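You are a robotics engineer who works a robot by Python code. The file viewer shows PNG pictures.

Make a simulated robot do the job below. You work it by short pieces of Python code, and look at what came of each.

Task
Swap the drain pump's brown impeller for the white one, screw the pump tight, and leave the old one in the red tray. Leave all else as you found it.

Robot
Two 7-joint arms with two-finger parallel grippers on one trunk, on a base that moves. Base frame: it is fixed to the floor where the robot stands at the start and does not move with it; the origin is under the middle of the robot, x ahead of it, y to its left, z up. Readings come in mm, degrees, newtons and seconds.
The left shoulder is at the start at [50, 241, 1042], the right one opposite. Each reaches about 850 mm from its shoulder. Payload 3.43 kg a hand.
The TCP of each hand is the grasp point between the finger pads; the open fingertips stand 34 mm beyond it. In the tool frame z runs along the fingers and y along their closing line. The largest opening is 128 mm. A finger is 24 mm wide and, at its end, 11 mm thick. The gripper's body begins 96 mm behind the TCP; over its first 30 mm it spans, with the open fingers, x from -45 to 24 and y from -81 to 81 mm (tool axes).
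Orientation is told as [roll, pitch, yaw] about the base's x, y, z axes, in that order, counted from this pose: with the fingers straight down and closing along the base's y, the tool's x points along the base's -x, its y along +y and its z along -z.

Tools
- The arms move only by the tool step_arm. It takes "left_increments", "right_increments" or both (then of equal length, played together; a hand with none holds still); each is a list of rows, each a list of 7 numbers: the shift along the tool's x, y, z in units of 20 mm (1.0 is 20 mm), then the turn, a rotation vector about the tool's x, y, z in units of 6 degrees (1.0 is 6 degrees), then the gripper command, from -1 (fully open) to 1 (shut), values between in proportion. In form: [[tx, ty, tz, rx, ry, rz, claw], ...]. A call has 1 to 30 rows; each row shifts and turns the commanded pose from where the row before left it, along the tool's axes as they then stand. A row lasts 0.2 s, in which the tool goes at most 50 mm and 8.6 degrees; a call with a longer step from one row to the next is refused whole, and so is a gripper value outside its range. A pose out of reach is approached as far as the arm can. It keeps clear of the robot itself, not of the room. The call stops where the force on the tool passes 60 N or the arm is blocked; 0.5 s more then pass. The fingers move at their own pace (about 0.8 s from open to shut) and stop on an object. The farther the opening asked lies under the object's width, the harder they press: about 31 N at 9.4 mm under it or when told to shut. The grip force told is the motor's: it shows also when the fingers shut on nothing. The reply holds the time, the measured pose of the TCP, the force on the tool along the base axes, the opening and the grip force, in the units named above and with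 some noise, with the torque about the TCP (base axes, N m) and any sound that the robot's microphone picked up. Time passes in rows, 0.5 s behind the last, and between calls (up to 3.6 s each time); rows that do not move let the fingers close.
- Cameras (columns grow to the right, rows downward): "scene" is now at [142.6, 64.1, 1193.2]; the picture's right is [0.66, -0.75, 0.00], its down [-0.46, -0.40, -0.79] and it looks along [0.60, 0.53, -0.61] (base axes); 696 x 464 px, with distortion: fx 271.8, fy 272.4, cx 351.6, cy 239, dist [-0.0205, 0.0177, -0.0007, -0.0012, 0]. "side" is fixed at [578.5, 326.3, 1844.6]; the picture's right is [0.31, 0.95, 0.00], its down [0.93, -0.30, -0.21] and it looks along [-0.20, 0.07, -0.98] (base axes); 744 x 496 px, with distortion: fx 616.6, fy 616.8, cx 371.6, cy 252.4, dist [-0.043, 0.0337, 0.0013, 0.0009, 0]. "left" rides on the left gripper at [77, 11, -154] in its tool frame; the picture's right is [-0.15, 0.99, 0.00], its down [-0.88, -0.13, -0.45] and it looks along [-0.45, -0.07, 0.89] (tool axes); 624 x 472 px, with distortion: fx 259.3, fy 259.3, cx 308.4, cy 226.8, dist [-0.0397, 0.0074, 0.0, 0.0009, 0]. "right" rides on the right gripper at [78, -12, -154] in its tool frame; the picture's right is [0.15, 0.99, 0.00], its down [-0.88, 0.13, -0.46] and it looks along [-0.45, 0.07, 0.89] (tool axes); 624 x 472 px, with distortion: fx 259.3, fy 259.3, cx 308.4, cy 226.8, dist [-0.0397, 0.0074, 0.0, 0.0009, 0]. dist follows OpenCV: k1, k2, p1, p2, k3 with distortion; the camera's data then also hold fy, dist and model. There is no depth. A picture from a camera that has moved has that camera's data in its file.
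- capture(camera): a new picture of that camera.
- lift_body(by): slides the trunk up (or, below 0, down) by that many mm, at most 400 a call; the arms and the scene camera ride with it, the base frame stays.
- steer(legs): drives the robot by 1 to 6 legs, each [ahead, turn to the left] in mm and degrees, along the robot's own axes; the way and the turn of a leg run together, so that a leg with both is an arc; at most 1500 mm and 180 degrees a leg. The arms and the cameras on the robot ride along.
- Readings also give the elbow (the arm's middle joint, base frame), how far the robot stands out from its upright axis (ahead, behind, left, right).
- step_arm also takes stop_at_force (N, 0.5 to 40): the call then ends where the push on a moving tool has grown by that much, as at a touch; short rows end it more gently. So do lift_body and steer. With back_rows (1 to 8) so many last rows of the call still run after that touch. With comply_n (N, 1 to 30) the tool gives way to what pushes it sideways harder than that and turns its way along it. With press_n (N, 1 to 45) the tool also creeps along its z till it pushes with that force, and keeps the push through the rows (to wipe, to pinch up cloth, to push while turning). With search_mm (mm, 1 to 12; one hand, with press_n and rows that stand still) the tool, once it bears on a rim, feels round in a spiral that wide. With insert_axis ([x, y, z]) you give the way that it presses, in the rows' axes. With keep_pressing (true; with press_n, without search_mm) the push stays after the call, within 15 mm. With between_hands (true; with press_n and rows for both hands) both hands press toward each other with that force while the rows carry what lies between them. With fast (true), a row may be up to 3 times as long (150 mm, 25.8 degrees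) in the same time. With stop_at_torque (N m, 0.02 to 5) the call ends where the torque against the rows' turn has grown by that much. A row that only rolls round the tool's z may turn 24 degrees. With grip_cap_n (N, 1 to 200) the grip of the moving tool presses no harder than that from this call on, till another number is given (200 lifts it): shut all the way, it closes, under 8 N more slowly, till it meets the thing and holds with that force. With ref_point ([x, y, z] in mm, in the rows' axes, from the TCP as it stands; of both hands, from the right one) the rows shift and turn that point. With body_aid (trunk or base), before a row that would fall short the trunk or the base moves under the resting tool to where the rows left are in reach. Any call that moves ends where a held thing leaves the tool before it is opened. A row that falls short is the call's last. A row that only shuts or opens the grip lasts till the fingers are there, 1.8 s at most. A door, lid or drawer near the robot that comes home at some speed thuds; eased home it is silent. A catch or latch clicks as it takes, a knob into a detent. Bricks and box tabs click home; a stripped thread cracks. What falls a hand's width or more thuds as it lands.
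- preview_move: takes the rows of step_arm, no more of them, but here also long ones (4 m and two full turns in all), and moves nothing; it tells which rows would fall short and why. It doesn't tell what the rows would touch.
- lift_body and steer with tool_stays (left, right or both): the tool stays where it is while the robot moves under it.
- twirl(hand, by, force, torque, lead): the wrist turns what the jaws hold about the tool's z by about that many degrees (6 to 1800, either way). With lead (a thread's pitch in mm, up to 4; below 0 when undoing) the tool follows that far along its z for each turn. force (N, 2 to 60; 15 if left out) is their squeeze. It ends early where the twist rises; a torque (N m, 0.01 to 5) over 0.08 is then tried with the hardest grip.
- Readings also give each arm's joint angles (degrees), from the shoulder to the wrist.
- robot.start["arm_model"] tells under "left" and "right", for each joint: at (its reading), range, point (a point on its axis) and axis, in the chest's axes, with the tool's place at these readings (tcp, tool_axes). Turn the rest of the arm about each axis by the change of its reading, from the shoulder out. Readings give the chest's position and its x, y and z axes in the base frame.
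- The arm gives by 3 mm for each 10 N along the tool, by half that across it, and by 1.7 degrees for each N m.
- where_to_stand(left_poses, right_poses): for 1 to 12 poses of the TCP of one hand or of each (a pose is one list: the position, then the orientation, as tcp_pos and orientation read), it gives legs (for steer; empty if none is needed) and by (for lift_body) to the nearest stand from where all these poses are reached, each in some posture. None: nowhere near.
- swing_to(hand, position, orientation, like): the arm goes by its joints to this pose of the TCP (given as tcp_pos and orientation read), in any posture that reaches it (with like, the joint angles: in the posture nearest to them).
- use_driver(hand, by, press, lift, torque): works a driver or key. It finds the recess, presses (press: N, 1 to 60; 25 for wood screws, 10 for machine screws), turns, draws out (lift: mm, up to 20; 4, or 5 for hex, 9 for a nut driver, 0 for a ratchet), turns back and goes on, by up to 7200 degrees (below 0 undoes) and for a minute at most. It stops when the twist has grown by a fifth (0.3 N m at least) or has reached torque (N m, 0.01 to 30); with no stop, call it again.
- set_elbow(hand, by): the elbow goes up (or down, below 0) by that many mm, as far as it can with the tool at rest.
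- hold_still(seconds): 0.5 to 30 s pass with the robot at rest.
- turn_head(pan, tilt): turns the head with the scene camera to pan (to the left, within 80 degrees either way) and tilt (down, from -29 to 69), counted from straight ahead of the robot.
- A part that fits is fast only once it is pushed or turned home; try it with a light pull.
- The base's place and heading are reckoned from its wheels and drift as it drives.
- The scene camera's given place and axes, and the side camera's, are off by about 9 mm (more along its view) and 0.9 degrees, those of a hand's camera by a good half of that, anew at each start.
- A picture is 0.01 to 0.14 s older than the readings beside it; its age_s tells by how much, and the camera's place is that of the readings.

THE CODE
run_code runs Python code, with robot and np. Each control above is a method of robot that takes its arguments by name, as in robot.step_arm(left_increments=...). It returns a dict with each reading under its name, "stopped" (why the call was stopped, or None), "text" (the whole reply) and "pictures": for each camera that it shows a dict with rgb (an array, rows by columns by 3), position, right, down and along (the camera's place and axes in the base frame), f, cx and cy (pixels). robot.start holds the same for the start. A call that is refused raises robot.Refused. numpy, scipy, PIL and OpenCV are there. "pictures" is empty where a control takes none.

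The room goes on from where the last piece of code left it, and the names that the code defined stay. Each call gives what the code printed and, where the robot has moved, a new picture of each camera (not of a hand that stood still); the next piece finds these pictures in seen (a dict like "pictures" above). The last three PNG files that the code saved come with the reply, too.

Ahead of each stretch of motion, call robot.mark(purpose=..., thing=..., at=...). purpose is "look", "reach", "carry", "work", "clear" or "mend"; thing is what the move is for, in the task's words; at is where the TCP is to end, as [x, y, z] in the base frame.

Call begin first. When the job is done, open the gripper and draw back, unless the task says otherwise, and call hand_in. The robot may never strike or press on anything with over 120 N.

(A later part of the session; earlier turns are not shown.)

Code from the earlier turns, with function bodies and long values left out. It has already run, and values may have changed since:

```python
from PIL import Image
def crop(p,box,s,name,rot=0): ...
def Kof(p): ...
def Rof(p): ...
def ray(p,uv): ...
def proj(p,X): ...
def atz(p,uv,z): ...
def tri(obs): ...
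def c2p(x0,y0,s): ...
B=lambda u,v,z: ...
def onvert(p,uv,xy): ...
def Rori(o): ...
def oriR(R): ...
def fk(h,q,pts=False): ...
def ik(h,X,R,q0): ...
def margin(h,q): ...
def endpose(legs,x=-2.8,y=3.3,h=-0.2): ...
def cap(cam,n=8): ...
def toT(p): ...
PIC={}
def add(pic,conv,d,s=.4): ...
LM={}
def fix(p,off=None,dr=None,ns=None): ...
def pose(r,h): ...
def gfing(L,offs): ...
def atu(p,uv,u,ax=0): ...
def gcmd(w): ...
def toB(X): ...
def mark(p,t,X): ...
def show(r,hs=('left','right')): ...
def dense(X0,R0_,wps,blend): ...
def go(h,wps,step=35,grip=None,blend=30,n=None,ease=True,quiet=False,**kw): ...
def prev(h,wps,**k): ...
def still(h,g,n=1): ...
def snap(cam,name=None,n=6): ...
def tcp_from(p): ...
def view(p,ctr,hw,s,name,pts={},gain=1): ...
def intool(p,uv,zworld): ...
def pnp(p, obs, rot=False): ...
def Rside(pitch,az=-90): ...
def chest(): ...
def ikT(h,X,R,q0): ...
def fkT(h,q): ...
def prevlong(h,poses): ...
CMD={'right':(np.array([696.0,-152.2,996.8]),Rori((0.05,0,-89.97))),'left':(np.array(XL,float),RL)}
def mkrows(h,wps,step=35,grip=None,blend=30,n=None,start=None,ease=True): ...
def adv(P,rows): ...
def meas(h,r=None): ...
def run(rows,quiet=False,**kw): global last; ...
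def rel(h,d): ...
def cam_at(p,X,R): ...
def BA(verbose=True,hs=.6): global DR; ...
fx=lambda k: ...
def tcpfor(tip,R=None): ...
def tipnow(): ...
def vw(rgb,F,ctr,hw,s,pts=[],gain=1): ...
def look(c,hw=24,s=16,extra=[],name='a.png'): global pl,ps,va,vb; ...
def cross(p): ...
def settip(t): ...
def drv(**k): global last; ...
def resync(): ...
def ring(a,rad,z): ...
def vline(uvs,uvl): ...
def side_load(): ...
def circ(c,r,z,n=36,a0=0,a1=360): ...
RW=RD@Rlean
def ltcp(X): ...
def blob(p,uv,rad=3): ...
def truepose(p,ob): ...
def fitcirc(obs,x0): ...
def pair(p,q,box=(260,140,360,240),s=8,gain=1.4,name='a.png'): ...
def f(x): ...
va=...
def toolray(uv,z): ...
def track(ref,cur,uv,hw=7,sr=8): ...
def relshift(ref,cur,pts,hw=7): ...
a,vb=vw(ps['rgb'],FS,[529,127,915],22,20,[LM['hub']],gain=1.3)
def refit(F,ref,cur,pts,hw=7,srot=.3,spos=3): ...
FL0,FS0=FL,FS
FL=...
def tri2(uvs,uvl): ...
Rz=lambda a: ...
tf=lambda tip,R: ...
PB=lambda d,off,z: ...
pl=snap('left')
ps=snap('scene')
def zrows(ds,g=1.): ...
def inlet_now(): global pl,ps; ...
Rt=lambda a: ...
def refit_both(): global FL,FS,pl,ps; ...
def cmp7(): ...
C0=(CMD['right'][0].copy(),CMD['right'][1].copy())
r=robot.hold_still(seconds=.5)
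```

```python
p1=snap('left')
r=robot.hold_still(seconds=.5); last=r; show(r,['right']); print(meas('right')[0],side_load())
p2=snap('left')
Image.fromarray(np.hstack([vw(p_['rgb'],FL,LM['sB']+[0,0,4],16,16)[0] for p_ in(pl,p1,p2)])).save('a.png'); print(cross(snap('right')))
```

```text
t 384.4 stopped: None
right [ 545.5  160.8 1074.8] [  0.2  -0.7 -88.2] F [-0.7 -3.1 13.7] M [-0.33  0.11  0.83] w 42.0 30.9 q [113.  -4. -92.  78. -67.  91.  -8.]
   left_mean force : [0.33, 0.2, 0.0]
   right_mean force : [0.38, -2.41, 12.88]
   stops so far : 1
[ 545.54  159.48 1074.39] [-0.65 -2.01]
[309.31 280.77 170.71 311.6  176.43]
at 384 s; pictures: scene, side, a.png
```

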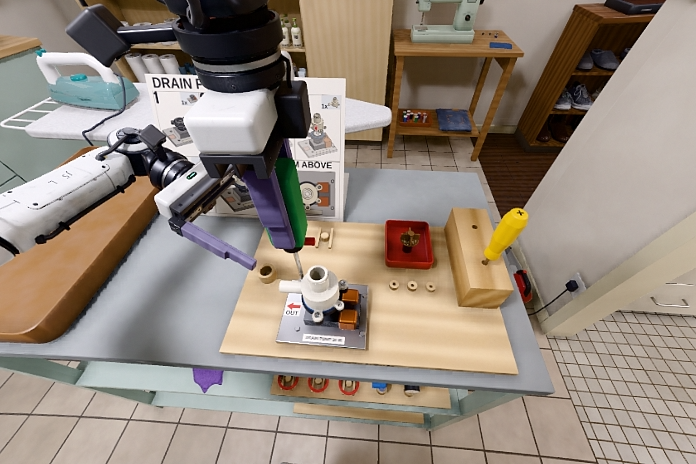

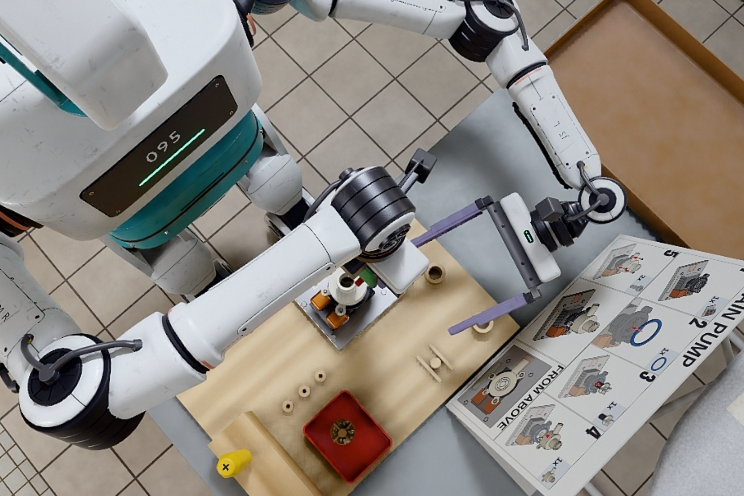

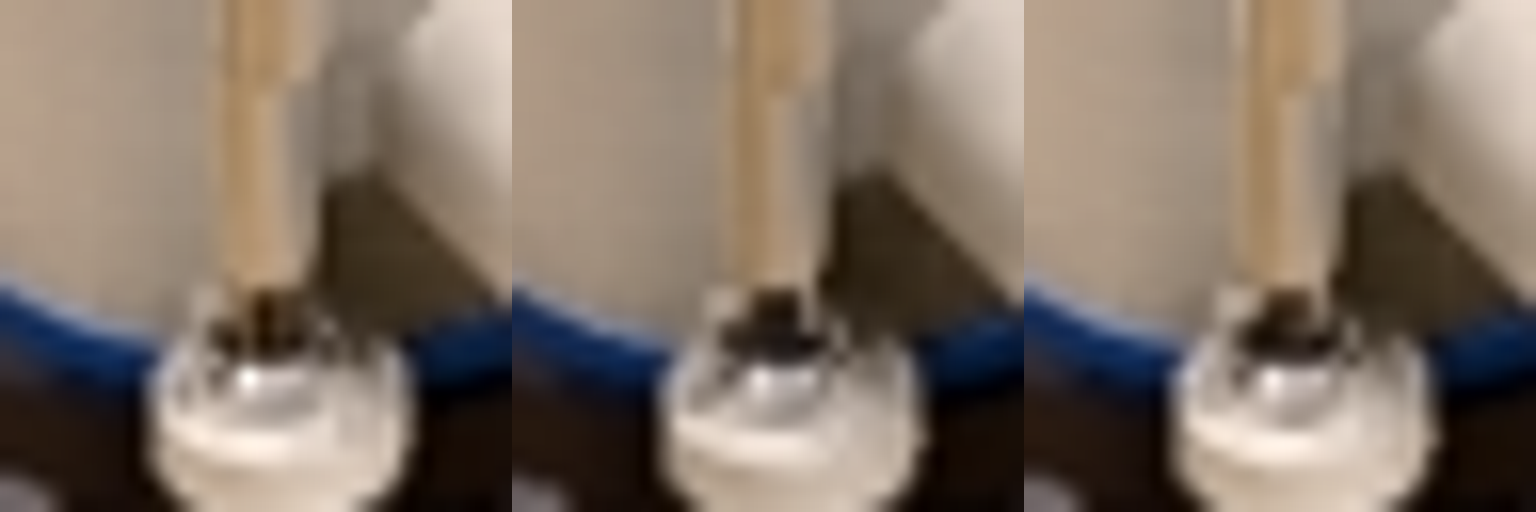

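```python
CMD['right']=(np.array([C0[0][0],C0[0][1],1067.8]),C0[1])
rows=mkrows('right',[(rel('right',(-.3,-1.5,-.8)),None)],n=2,ease=False)+still('right',1.,2)
r=run({'right':rows}); print(side_load())
```

```text
right cmd [ 545.1  159.2 1067. ] meas-cmd [ 0.5 -0.1  7.1] [-0.08 -0.36  1.72]
t 385.3 stopped: None
right [ 546.1  159.2 1074.1] [  0.3  -0.5 -88.3] F [-0.4  0.4 14. ] M [-0.18  0.05  0.8 ] w 42.0 31.1 q [113.  -4. -92.  79. -67.  91.  -8.]
   left_mean force : [-0.3, 0.09, -0.27]
   right_mean force : [-0.22, -0.81, 13.28]
   right joints allow a turn about the tool's z of : [190.0, -170.0]
   stops so far : 1
[-0.29 -1.09]
at 385 s; pictures: scene, side
```

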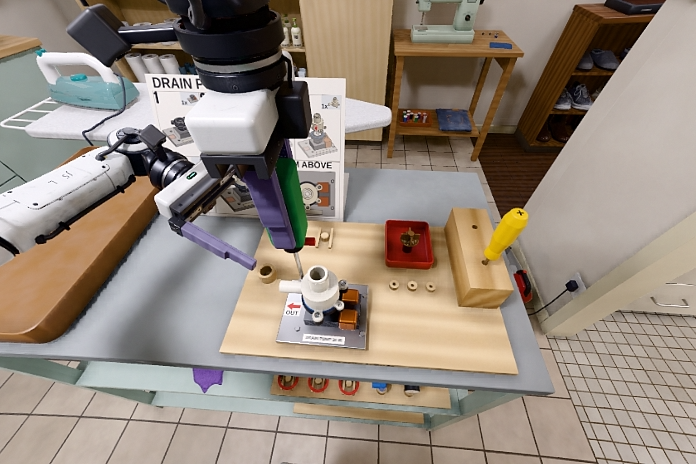

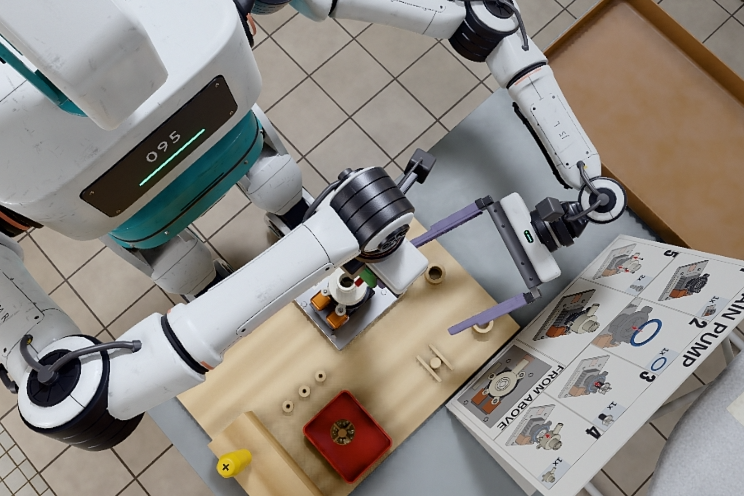

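```python
T=np.array([545.5,94.0,1081.5]); o=np.array([-1.8,0,0])
W=[(rel('right',(0,0,17)),RW),(tcpfor(ring(40,45,928))+o,RW),(tcpfor(ring(0,48,929))+o,RW),(tcpfor(ring(-42,44,928))+o,RW),(T,RW)]
mark('reach','right screw of the pump, with the driver',T)
r=go('right',W,n=9,blend=10)
refit_both(); look(LM['sR'],16,24); cmp7(); print(cross(snap('right')))
```

```text
right cmd [ 545.5   94.  1081.5] meas-cmd [ 2.   1.3 -0.4] [ 0.06 -0.23  0.01]
t 387.7 stopped: None
right [ 547.4   95.5 1082.3] [  0.1  -0.4 -90. ] F [-0.3  1.  -3.3] M [-0.03 -0.01  0.02] w 42.0 31.4 q [114.   8. -92.  91. -67.  91.  -6.]
   right joints allow a turn about the tool's z of : [220.0, -170.0]
   stops so far : 1
['[-1.05  2.58  1.78 -0.21 -0.25  0.26] 2.3205033421435246', '[-2.62  0.31 -3.81 -0.17 -0.31  0.18] 1.8333609321879862']
[308.77 283.47 171.02 311.04 176.22]
at 388 s; pictures: scene, right, side, a.png, b.png
```

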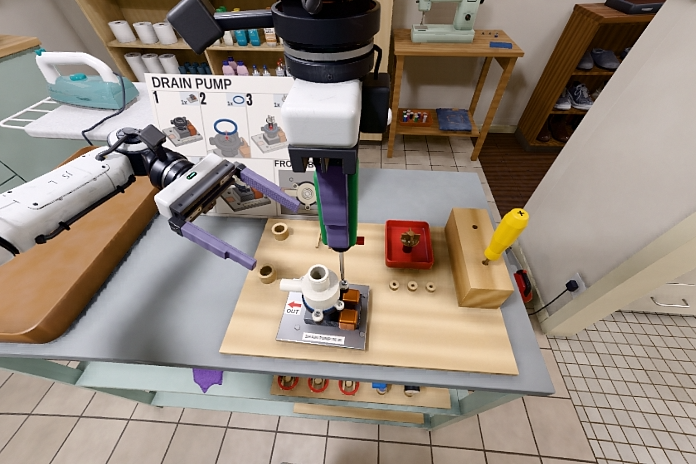

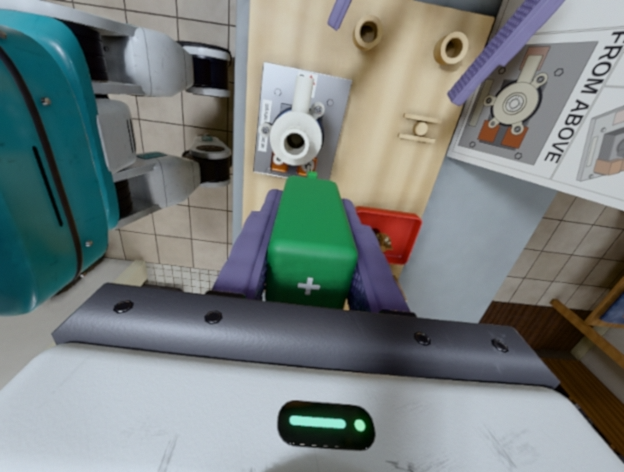

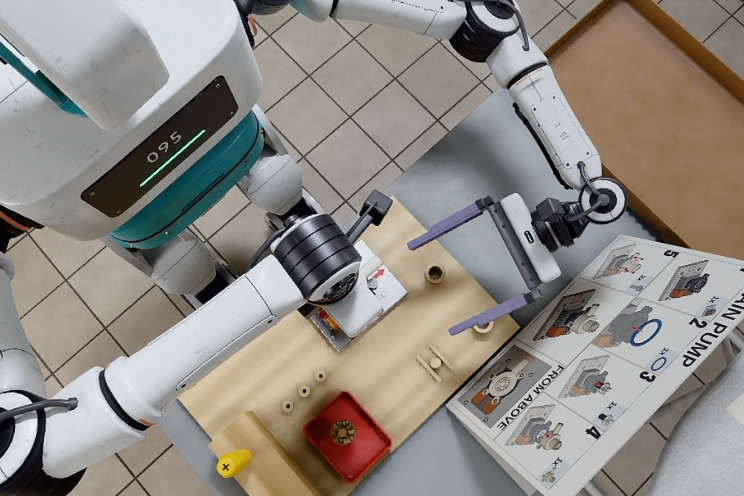

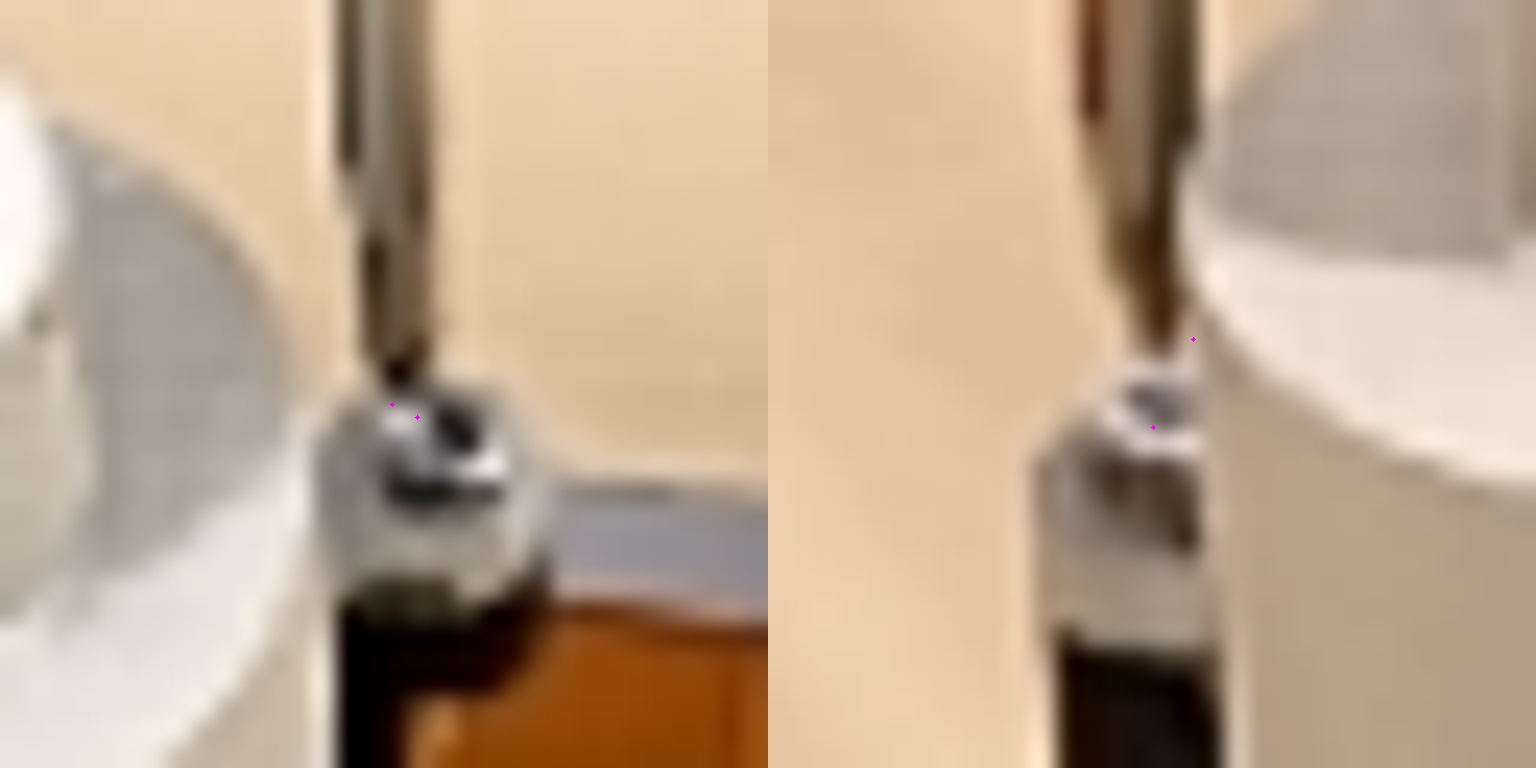

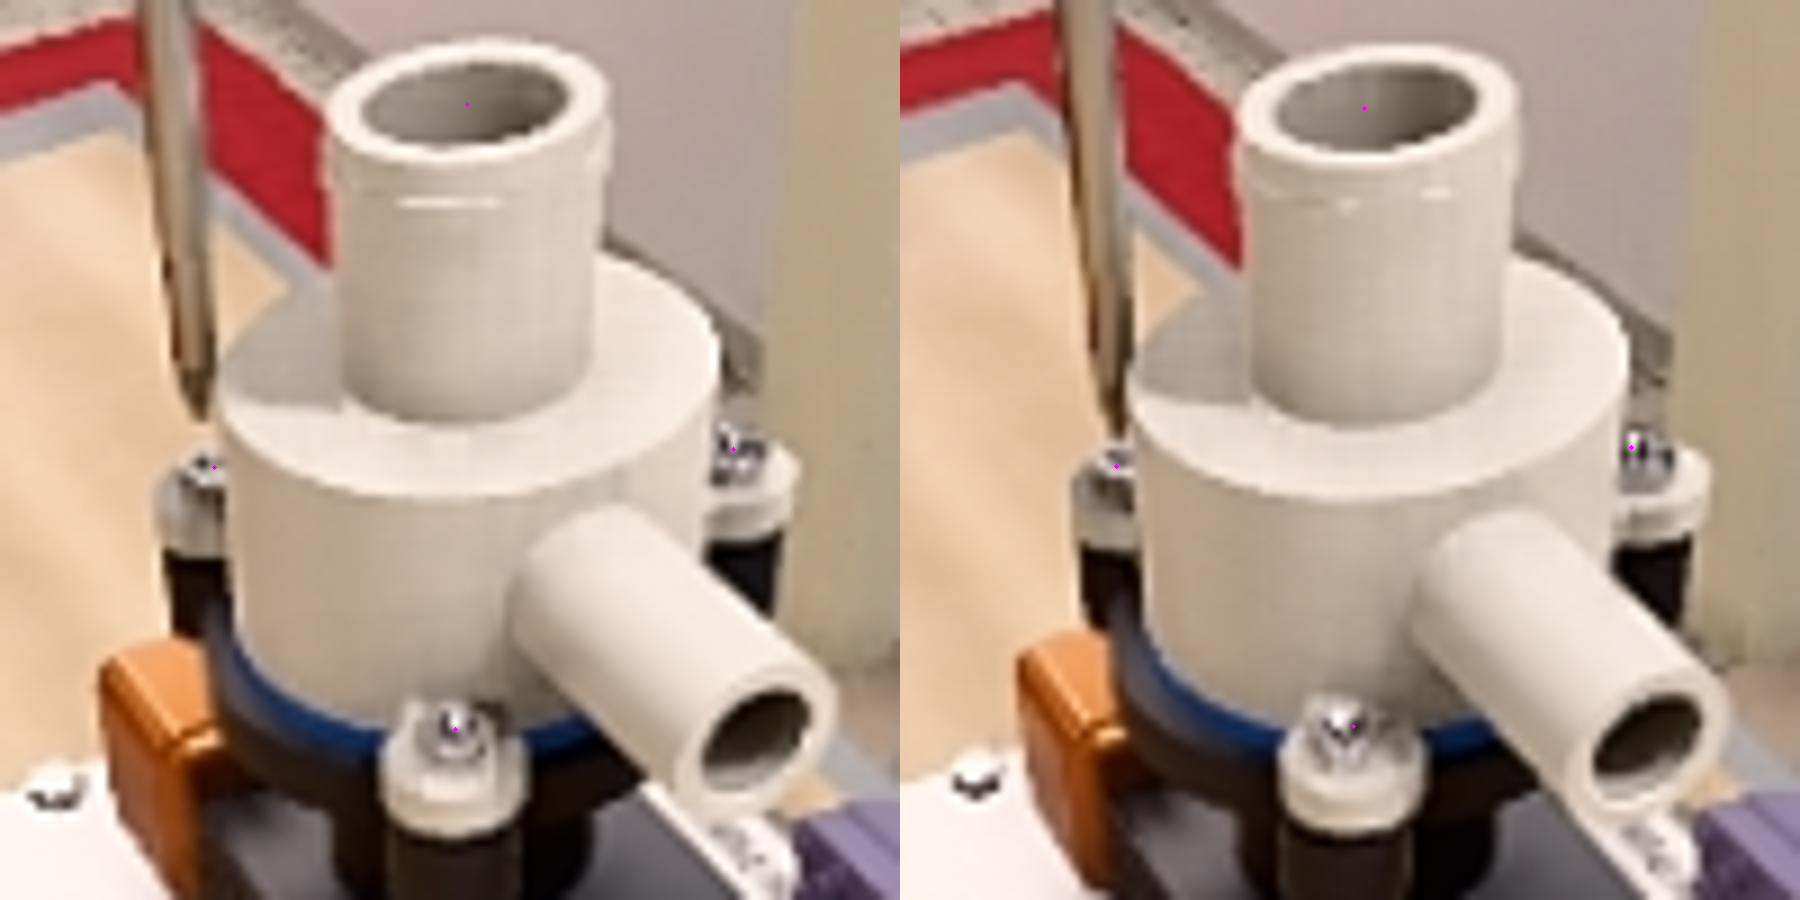

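```python
a=vline(va(400,385),vb(1160,355)); b=vline(va(447,428),vb(1160,403)); print(a,b,b-a)
d=b-a; assert np.linalg.norm(d)<4
T=rel('right',(d[0],d[1],-6.8))
mark('reach','right screw of the pump, with the driver',T)
r=go('right',[(rel('right',(d[0],d[1],-1.)),None),(T,None)],n=4,blend=1,ease=False)
print(side_load())
look(LM['sR'],16,24)
```

```text
[547.58  95.52] [546.54  92.35] [-1.04 -3.17]
right cmd [ 544.5   90.8 1074.7] meas-cmd [ 1.  -0.2  1.8] [ 0.48 -0.56  0.07]
t 388.8 stopped: None
right [ 545.1   91.6 1077.7] [  0.5   0.1 -90. ] F [ 0.5  1.4 -2.4] M [ 0.18 -0.03 -0.03] w 42.0 31.5 q [113.   9. -92.  93. -67.  90.  -5.]
   right joints allow a turn about the tool's z of : [220.0, -170.0]
   stops so far : 1
[0.16 1.08]
at 389 s; pictures: scene, right, side, a.png
```

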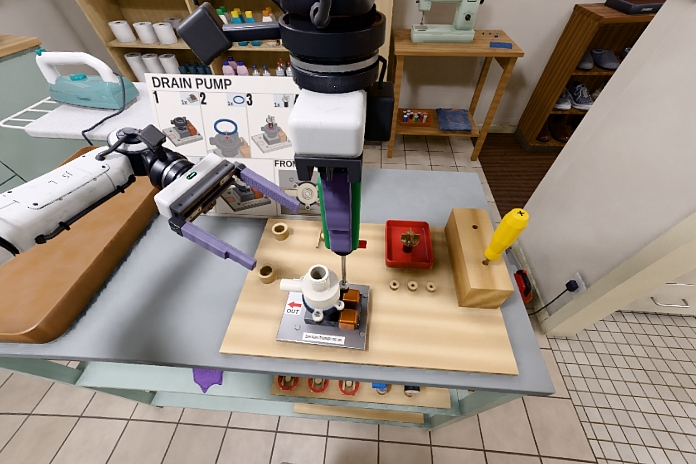

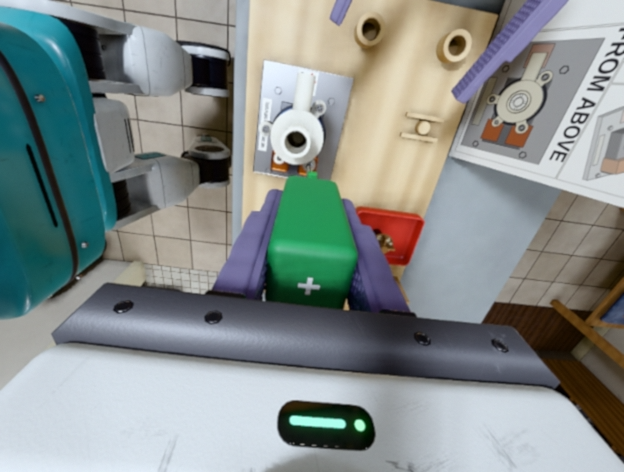

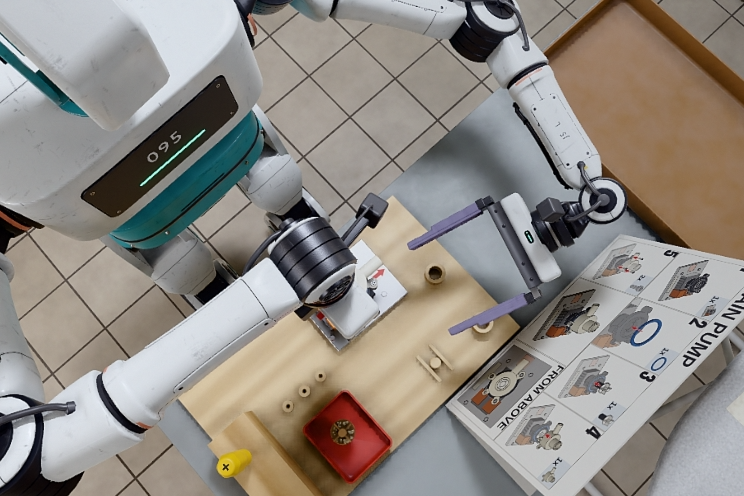

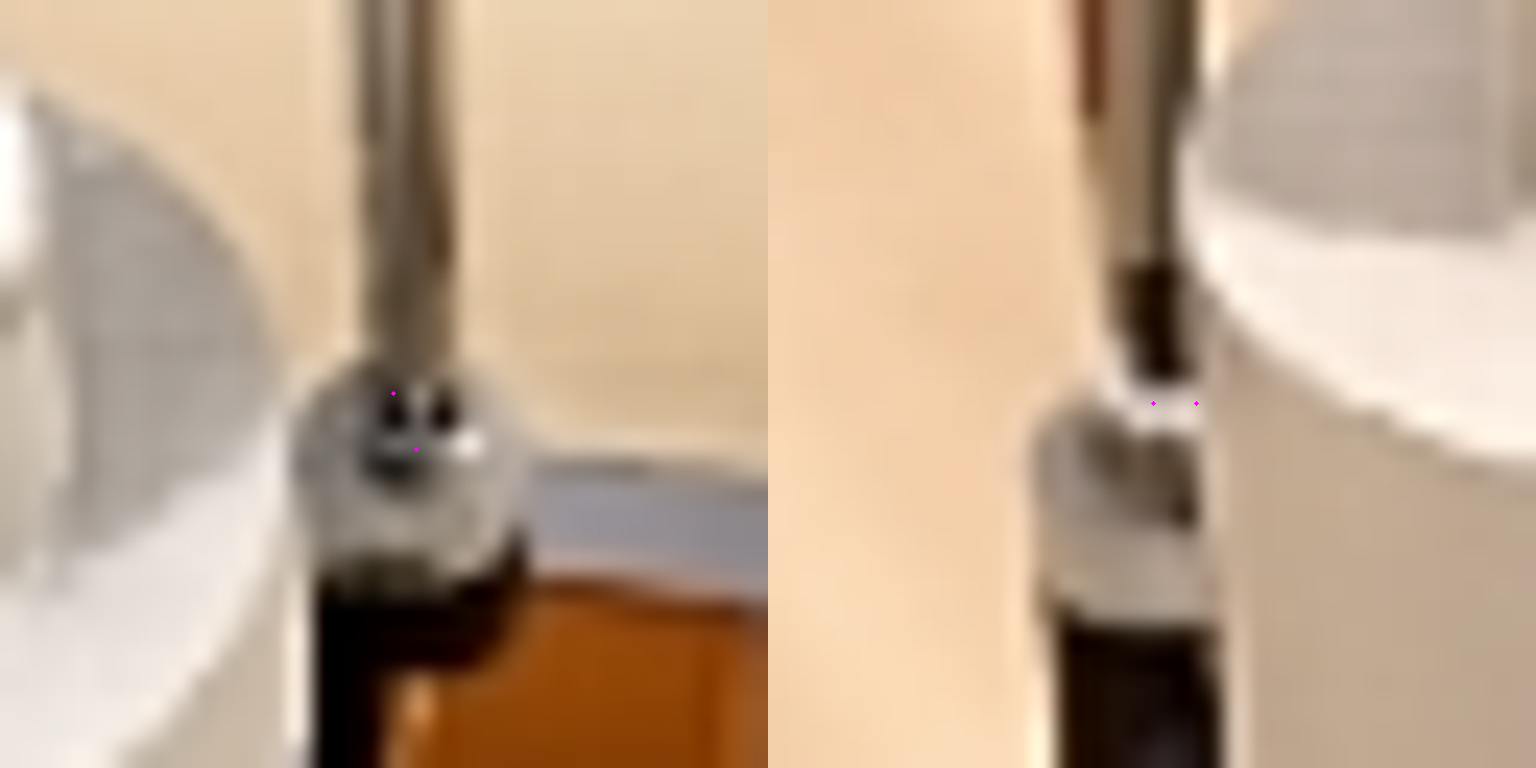

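```python
T=rel('right',(.1,1.1,-9.2))
mark('work','right screw of the pump: screw tight',rel('right',(.1,1.1,0)))
rows=mkrows('right',[(rel('right',(.1,1.1,-2)),None),(T,None)],n=3,blend=.5,ease=False)+still('right',1.,6)
r=run({'right':rows}); print(side_load())
```

```text
right cmd [ 544.6   91.9 1065.5] meas-cmd [1.1 0.1 9.1] [ 0.16 -0.48  0.91]
t 390.7 stopped: None
right [ 545.1   92.8 1075.6] [  0.4  -0.2 -89.1] F [-0.6  0.5 15.6] M [-0.21  0.02  0.29] w 42.0 31.2 q [113.   9. -92.  92. -68.  91.  -6.]
   left_mean force : [0.07, 0.12, -0.1]
   right_mean force : [-0.78, 0.07, 14.5]
   right joints allow a turn about the tool's z of : [220.0, -170.0]
   heard : click
   stops so far : 1
[-0.12 -1.3 ]
at 391 s; pictures: scene, side
```

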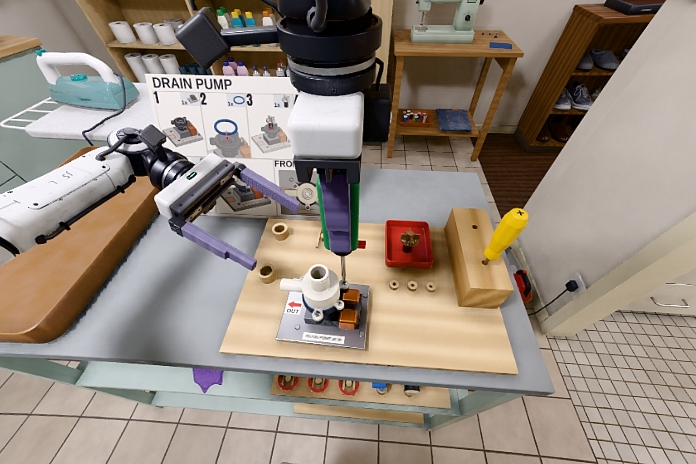

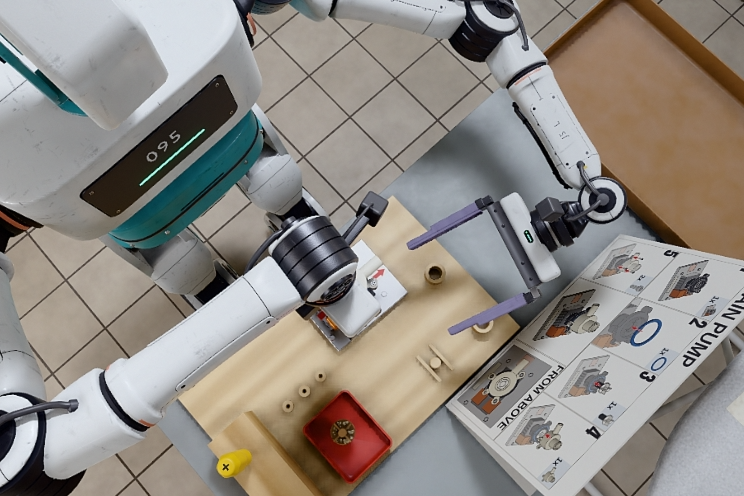

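```python
T=np.array([544.6,158.4,1081.5]); o=np.array([-1.8,0,0])
W=[(rel('right',(0,0,19)),RW),(tcpfor(ring(-42,46,928))+o,RW),(tcpfor(ring(0,48,929))+o,RW),(tcpfor(ring(42,44,928))+o,RW),(T,RW)]
mark('mend','back screw of the pump: finish tightening',T)
r=go('right',W,n=9,blend=10)
look(LM['sB'],16,24); cmp7(); pr=snap('right'); view(pr,(308,165),20,20,'c.png')
```

```text
right cmd [ 544.6  158.4 1081.5] meas-cmd [ 0.8  0.  -0.1] [ 0.21 -0.33  0.17]
t 393.0 stopped: None
right [ 545.4  159.1 1080.7] [  0.3  -0.2 -89.8] F [ 0.4  0.5 -3.9] M [ 0.    0.01 -0.01] w 42.0 30.7 q [114.  -4. -92.  79. -66.  91.  -6.]
   right joints allow a turn about the tool's z of : [200.0, -170.0]
   stops so far : 1
c.png c2p (288, 145, 20)
at 393 s; pictures: scene, right, side, a.png, b.png, c.png
```

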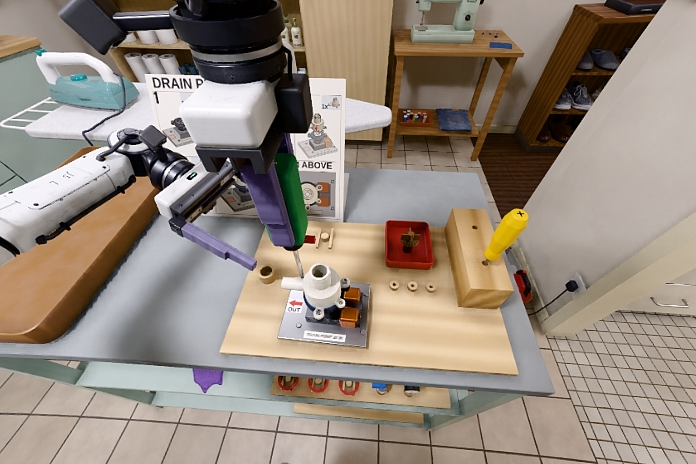

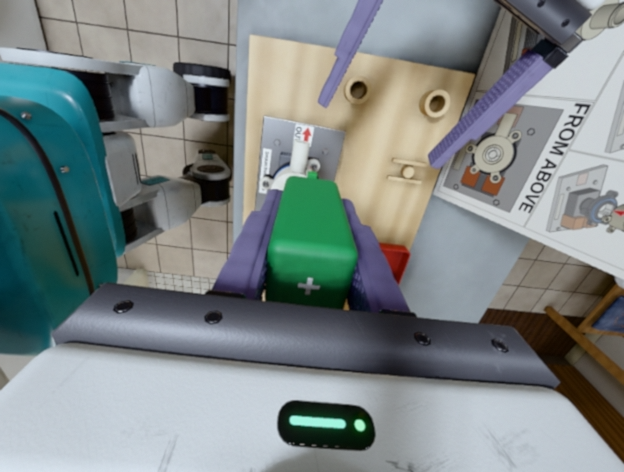

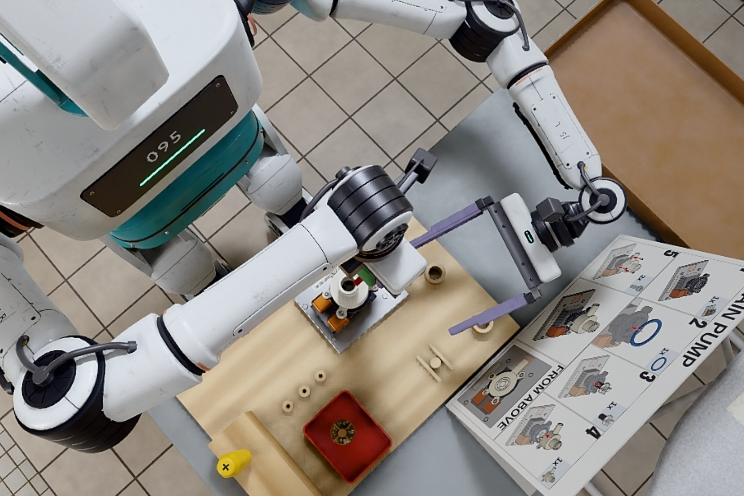

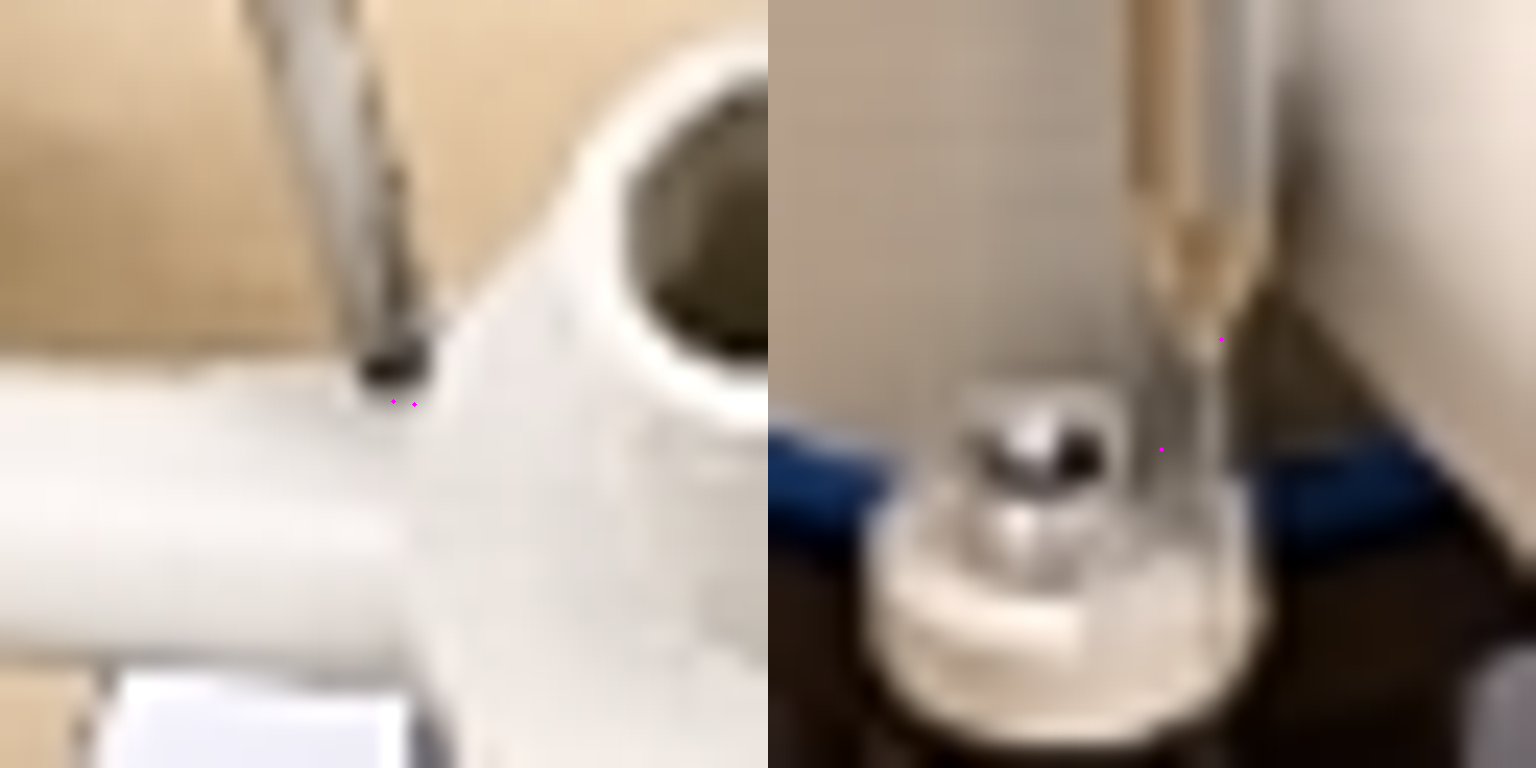

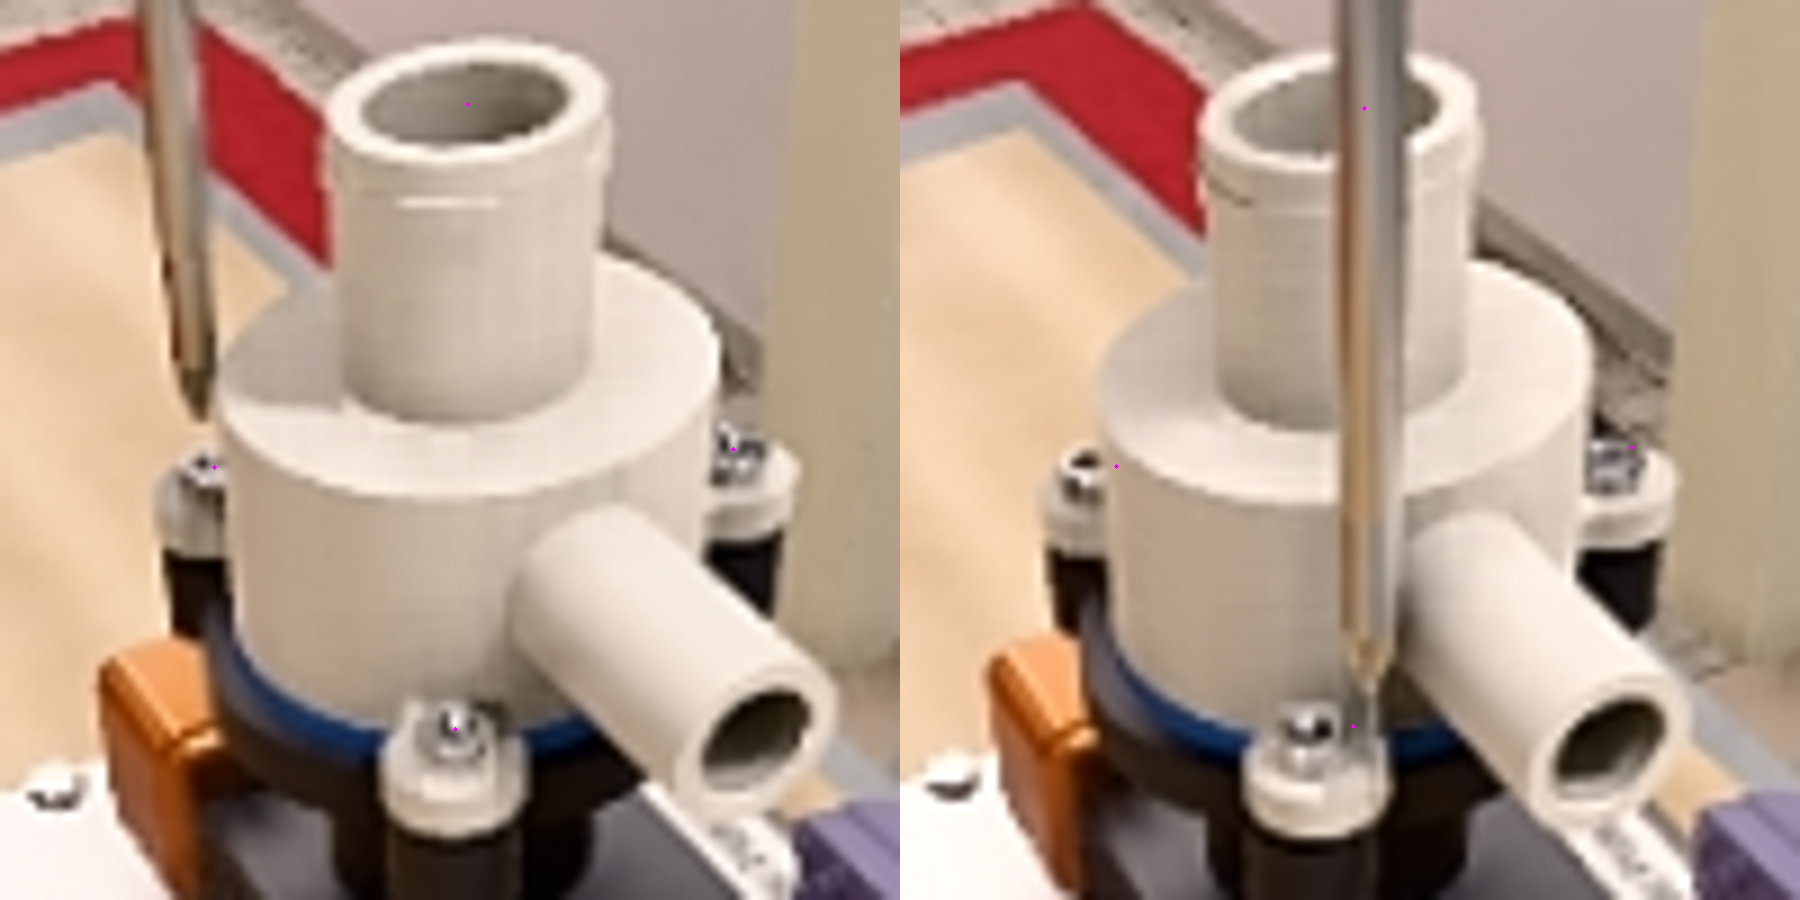

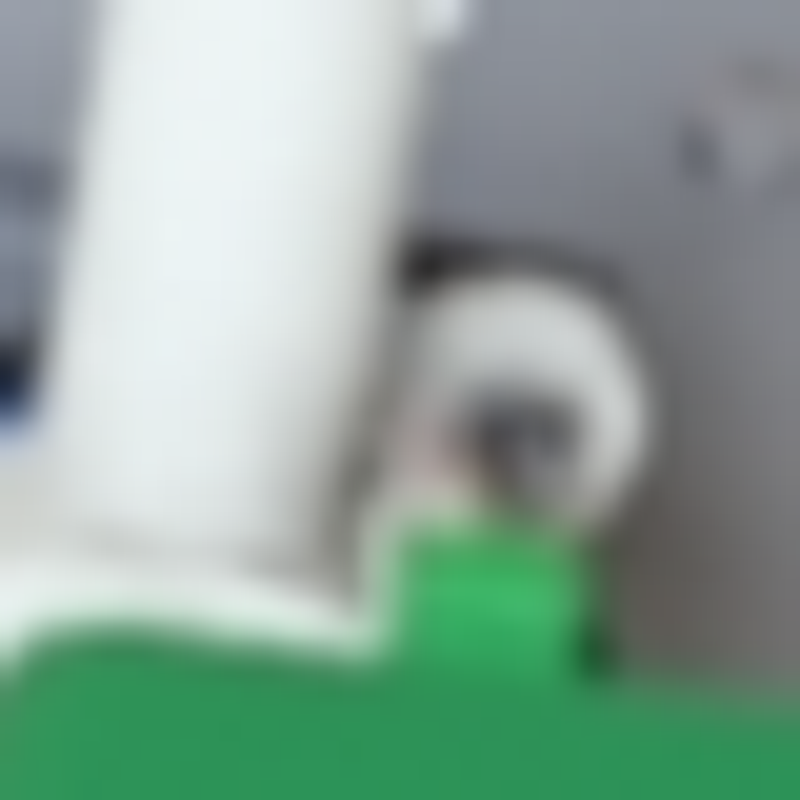

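```python
Fr=fix(pr); cr=c2p(288,145,20)
tipR=atz(Fr,cr(418,402),918.3); scR=atz(Fr,cr(527,432),914.3); print(tipR,scR,scR-tipR)
tipL=atz(FL,vb(1205,358),918.3); scL=atz(FL,vb(1045,450),914.3); print(tipL,scL,scL-tipL)
# shift of the pump from the scene picture
for k in('inlet','pin','sF','sR','plFL','plFR','plBR','h2','blkFL'):
    uv=proj(FS0,LM[k]); d_,mx=track(PIC['scene8'],ps,uv,6); print(k,d_,round(mx,2),(atz(FS0,uv+d_,LM[k][2])-LM[k]).round(1))
print(vline(va(405,385),vb(1205,358)))
```

```text
[544.98 159.71 918.3 ] [552.13 157.84 914.3 ] [ 7.15 -1.87 -4.  ]
[545.56 159.92 918.3 ] [551.82 157.31 914.3 ] [ 6.26 -2.61 -4.  ]
inlet [ 1.75 -2.38] 0.89 [ 4.2 -1.9  0. ]
pin [ 1.12 -1.62] 0.96 [ 2.8 -1.5  0. ]
sF [ 0.88 -2.25] 0.91 [ 3.6 -0.8  0. ]
sR [ 1.75 -1.12] 0.86 [ 2.3 -2.6  0. ]
plFL [ 1. -4.] 0.98 [ 6.7 -0.   0. ]
plFR [ 0. -1.] 0.97 [1.6 0.1 0. ]
plBR [ 1.62 -1.  ] 0.79 [ 2.4 -3.   0. ]
h2 [ 0.12 -0.25] 0.97 [ 0.6 -0.3  0. ]
blkFL [ 0.12 -0.12] 1.0 [ 0.3 -0.3  0. ]
[545.18 159.22]
at 393 s; pictures: none, as the robot has not moved
```

```python
T=rel('right',(6.6,-2.1,-6.8))
mark('mend','back screw of the pump: finish tightening',T)
r=go('right',[(rel('right',(6.6,-2.1,-1.)),None),(T,None)],n=4,blend=1,ease=False)
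print(side_load())
look(LM['sB']+[5,-2.5,0],16,24)
```

```text
right cmd [ 551.2  156.3 1074.7] meas-cmd [ 1.4 -0.1  1.9] [ 0.18 -0.31  0.14]
t 394.0 stopped: None
right [ 552.6  156.5 1076.2] [  0.2  -0.2 -89.8] F [-0.6  0.7 -2.1] M [ 0.13 -0.01  0.01] w 42.0 30.8 q [113.  -3. -93.  78. -67.  91.  -7.]
   right joints allow a turn about the tool's z of : [200.0, -160.0]
   stops so far : 1
[0.08 0.78]
at 394 s; pictures: scene, right, side, a.png
```

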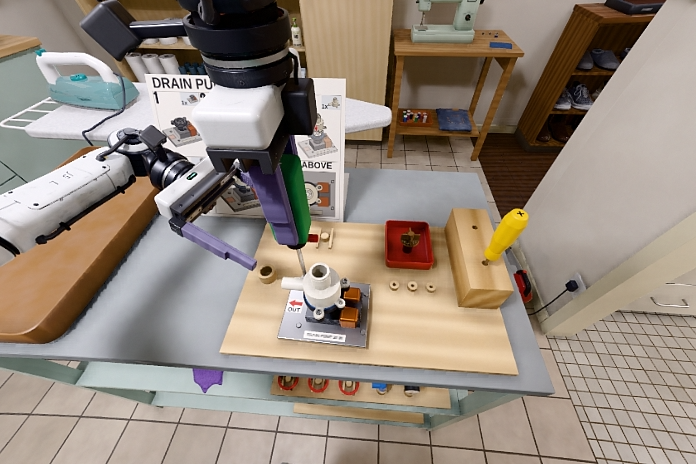

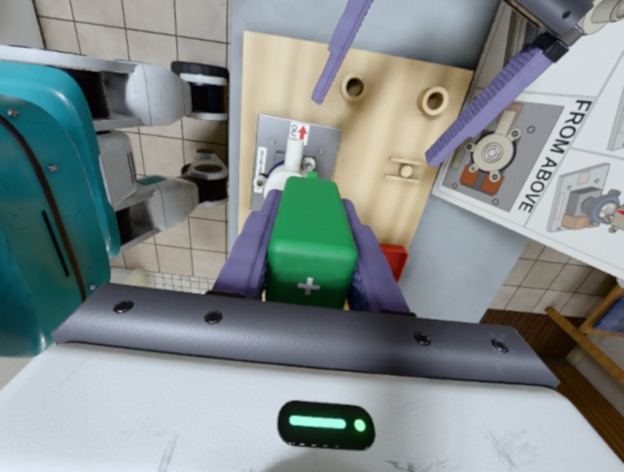

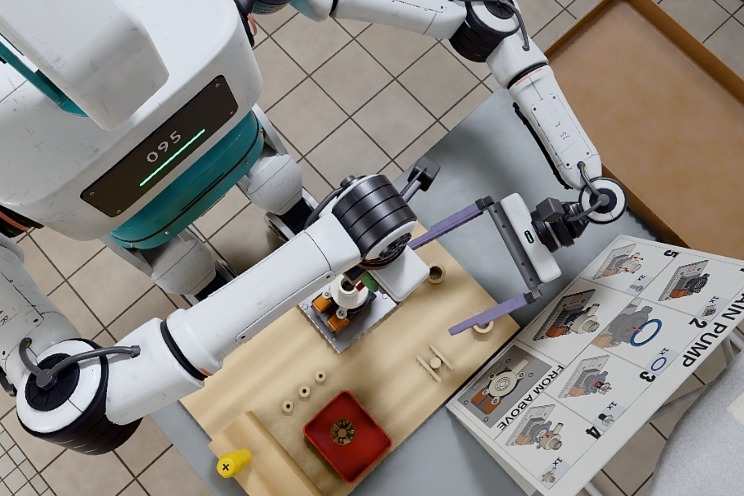

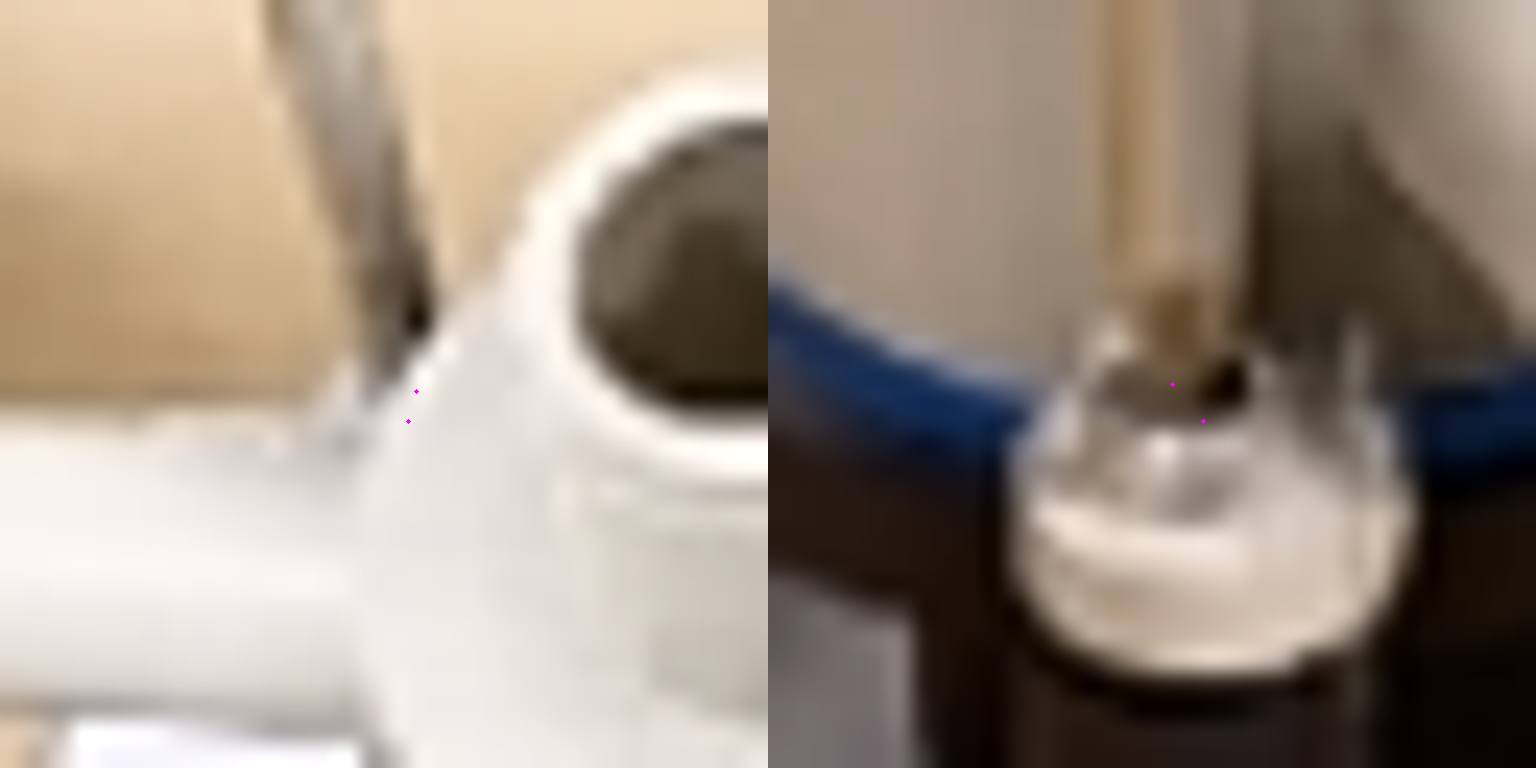

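```python
T=rel('right',(0,.3,-11.2))
mark('work','back screw of the pump: screw tight',rel('right',(0,.3,0)))
rows=mkrows('right',[(rel('right',(0,.3,-2)),None),(T,None)],n=3,blend=.5,ease=False)+still('right',1.,5)
r=run({'right':rows}); print(side_load())
```

```text
right cmd [ 551.2  156.6 1063.5] meas-cmd [ 0.1  0.1 10.6] [ 0.23 -0.33  1.42]
t 395.6 stopped: None
right [ 550.3  157.5 1073.3] [  0.2  -0.2 -88.6] F [-0.6 -0.6 18.2] M [-0.17  0.12  0.72] w 42.0 30.7 q [113.  -4. -93.  78. -67.  91.  -8.]
   left_mean force : [-0.01, 0.11, -0.16]
   right_mean force : [-0.46, -1.46, 18.6]
   right joints allow a turn about the tool's z of : [190.0, -170.0]
   heard : click
   stops so far : 1
[-0.74 -1.02]
at 396 s; pictures: scene, side
```

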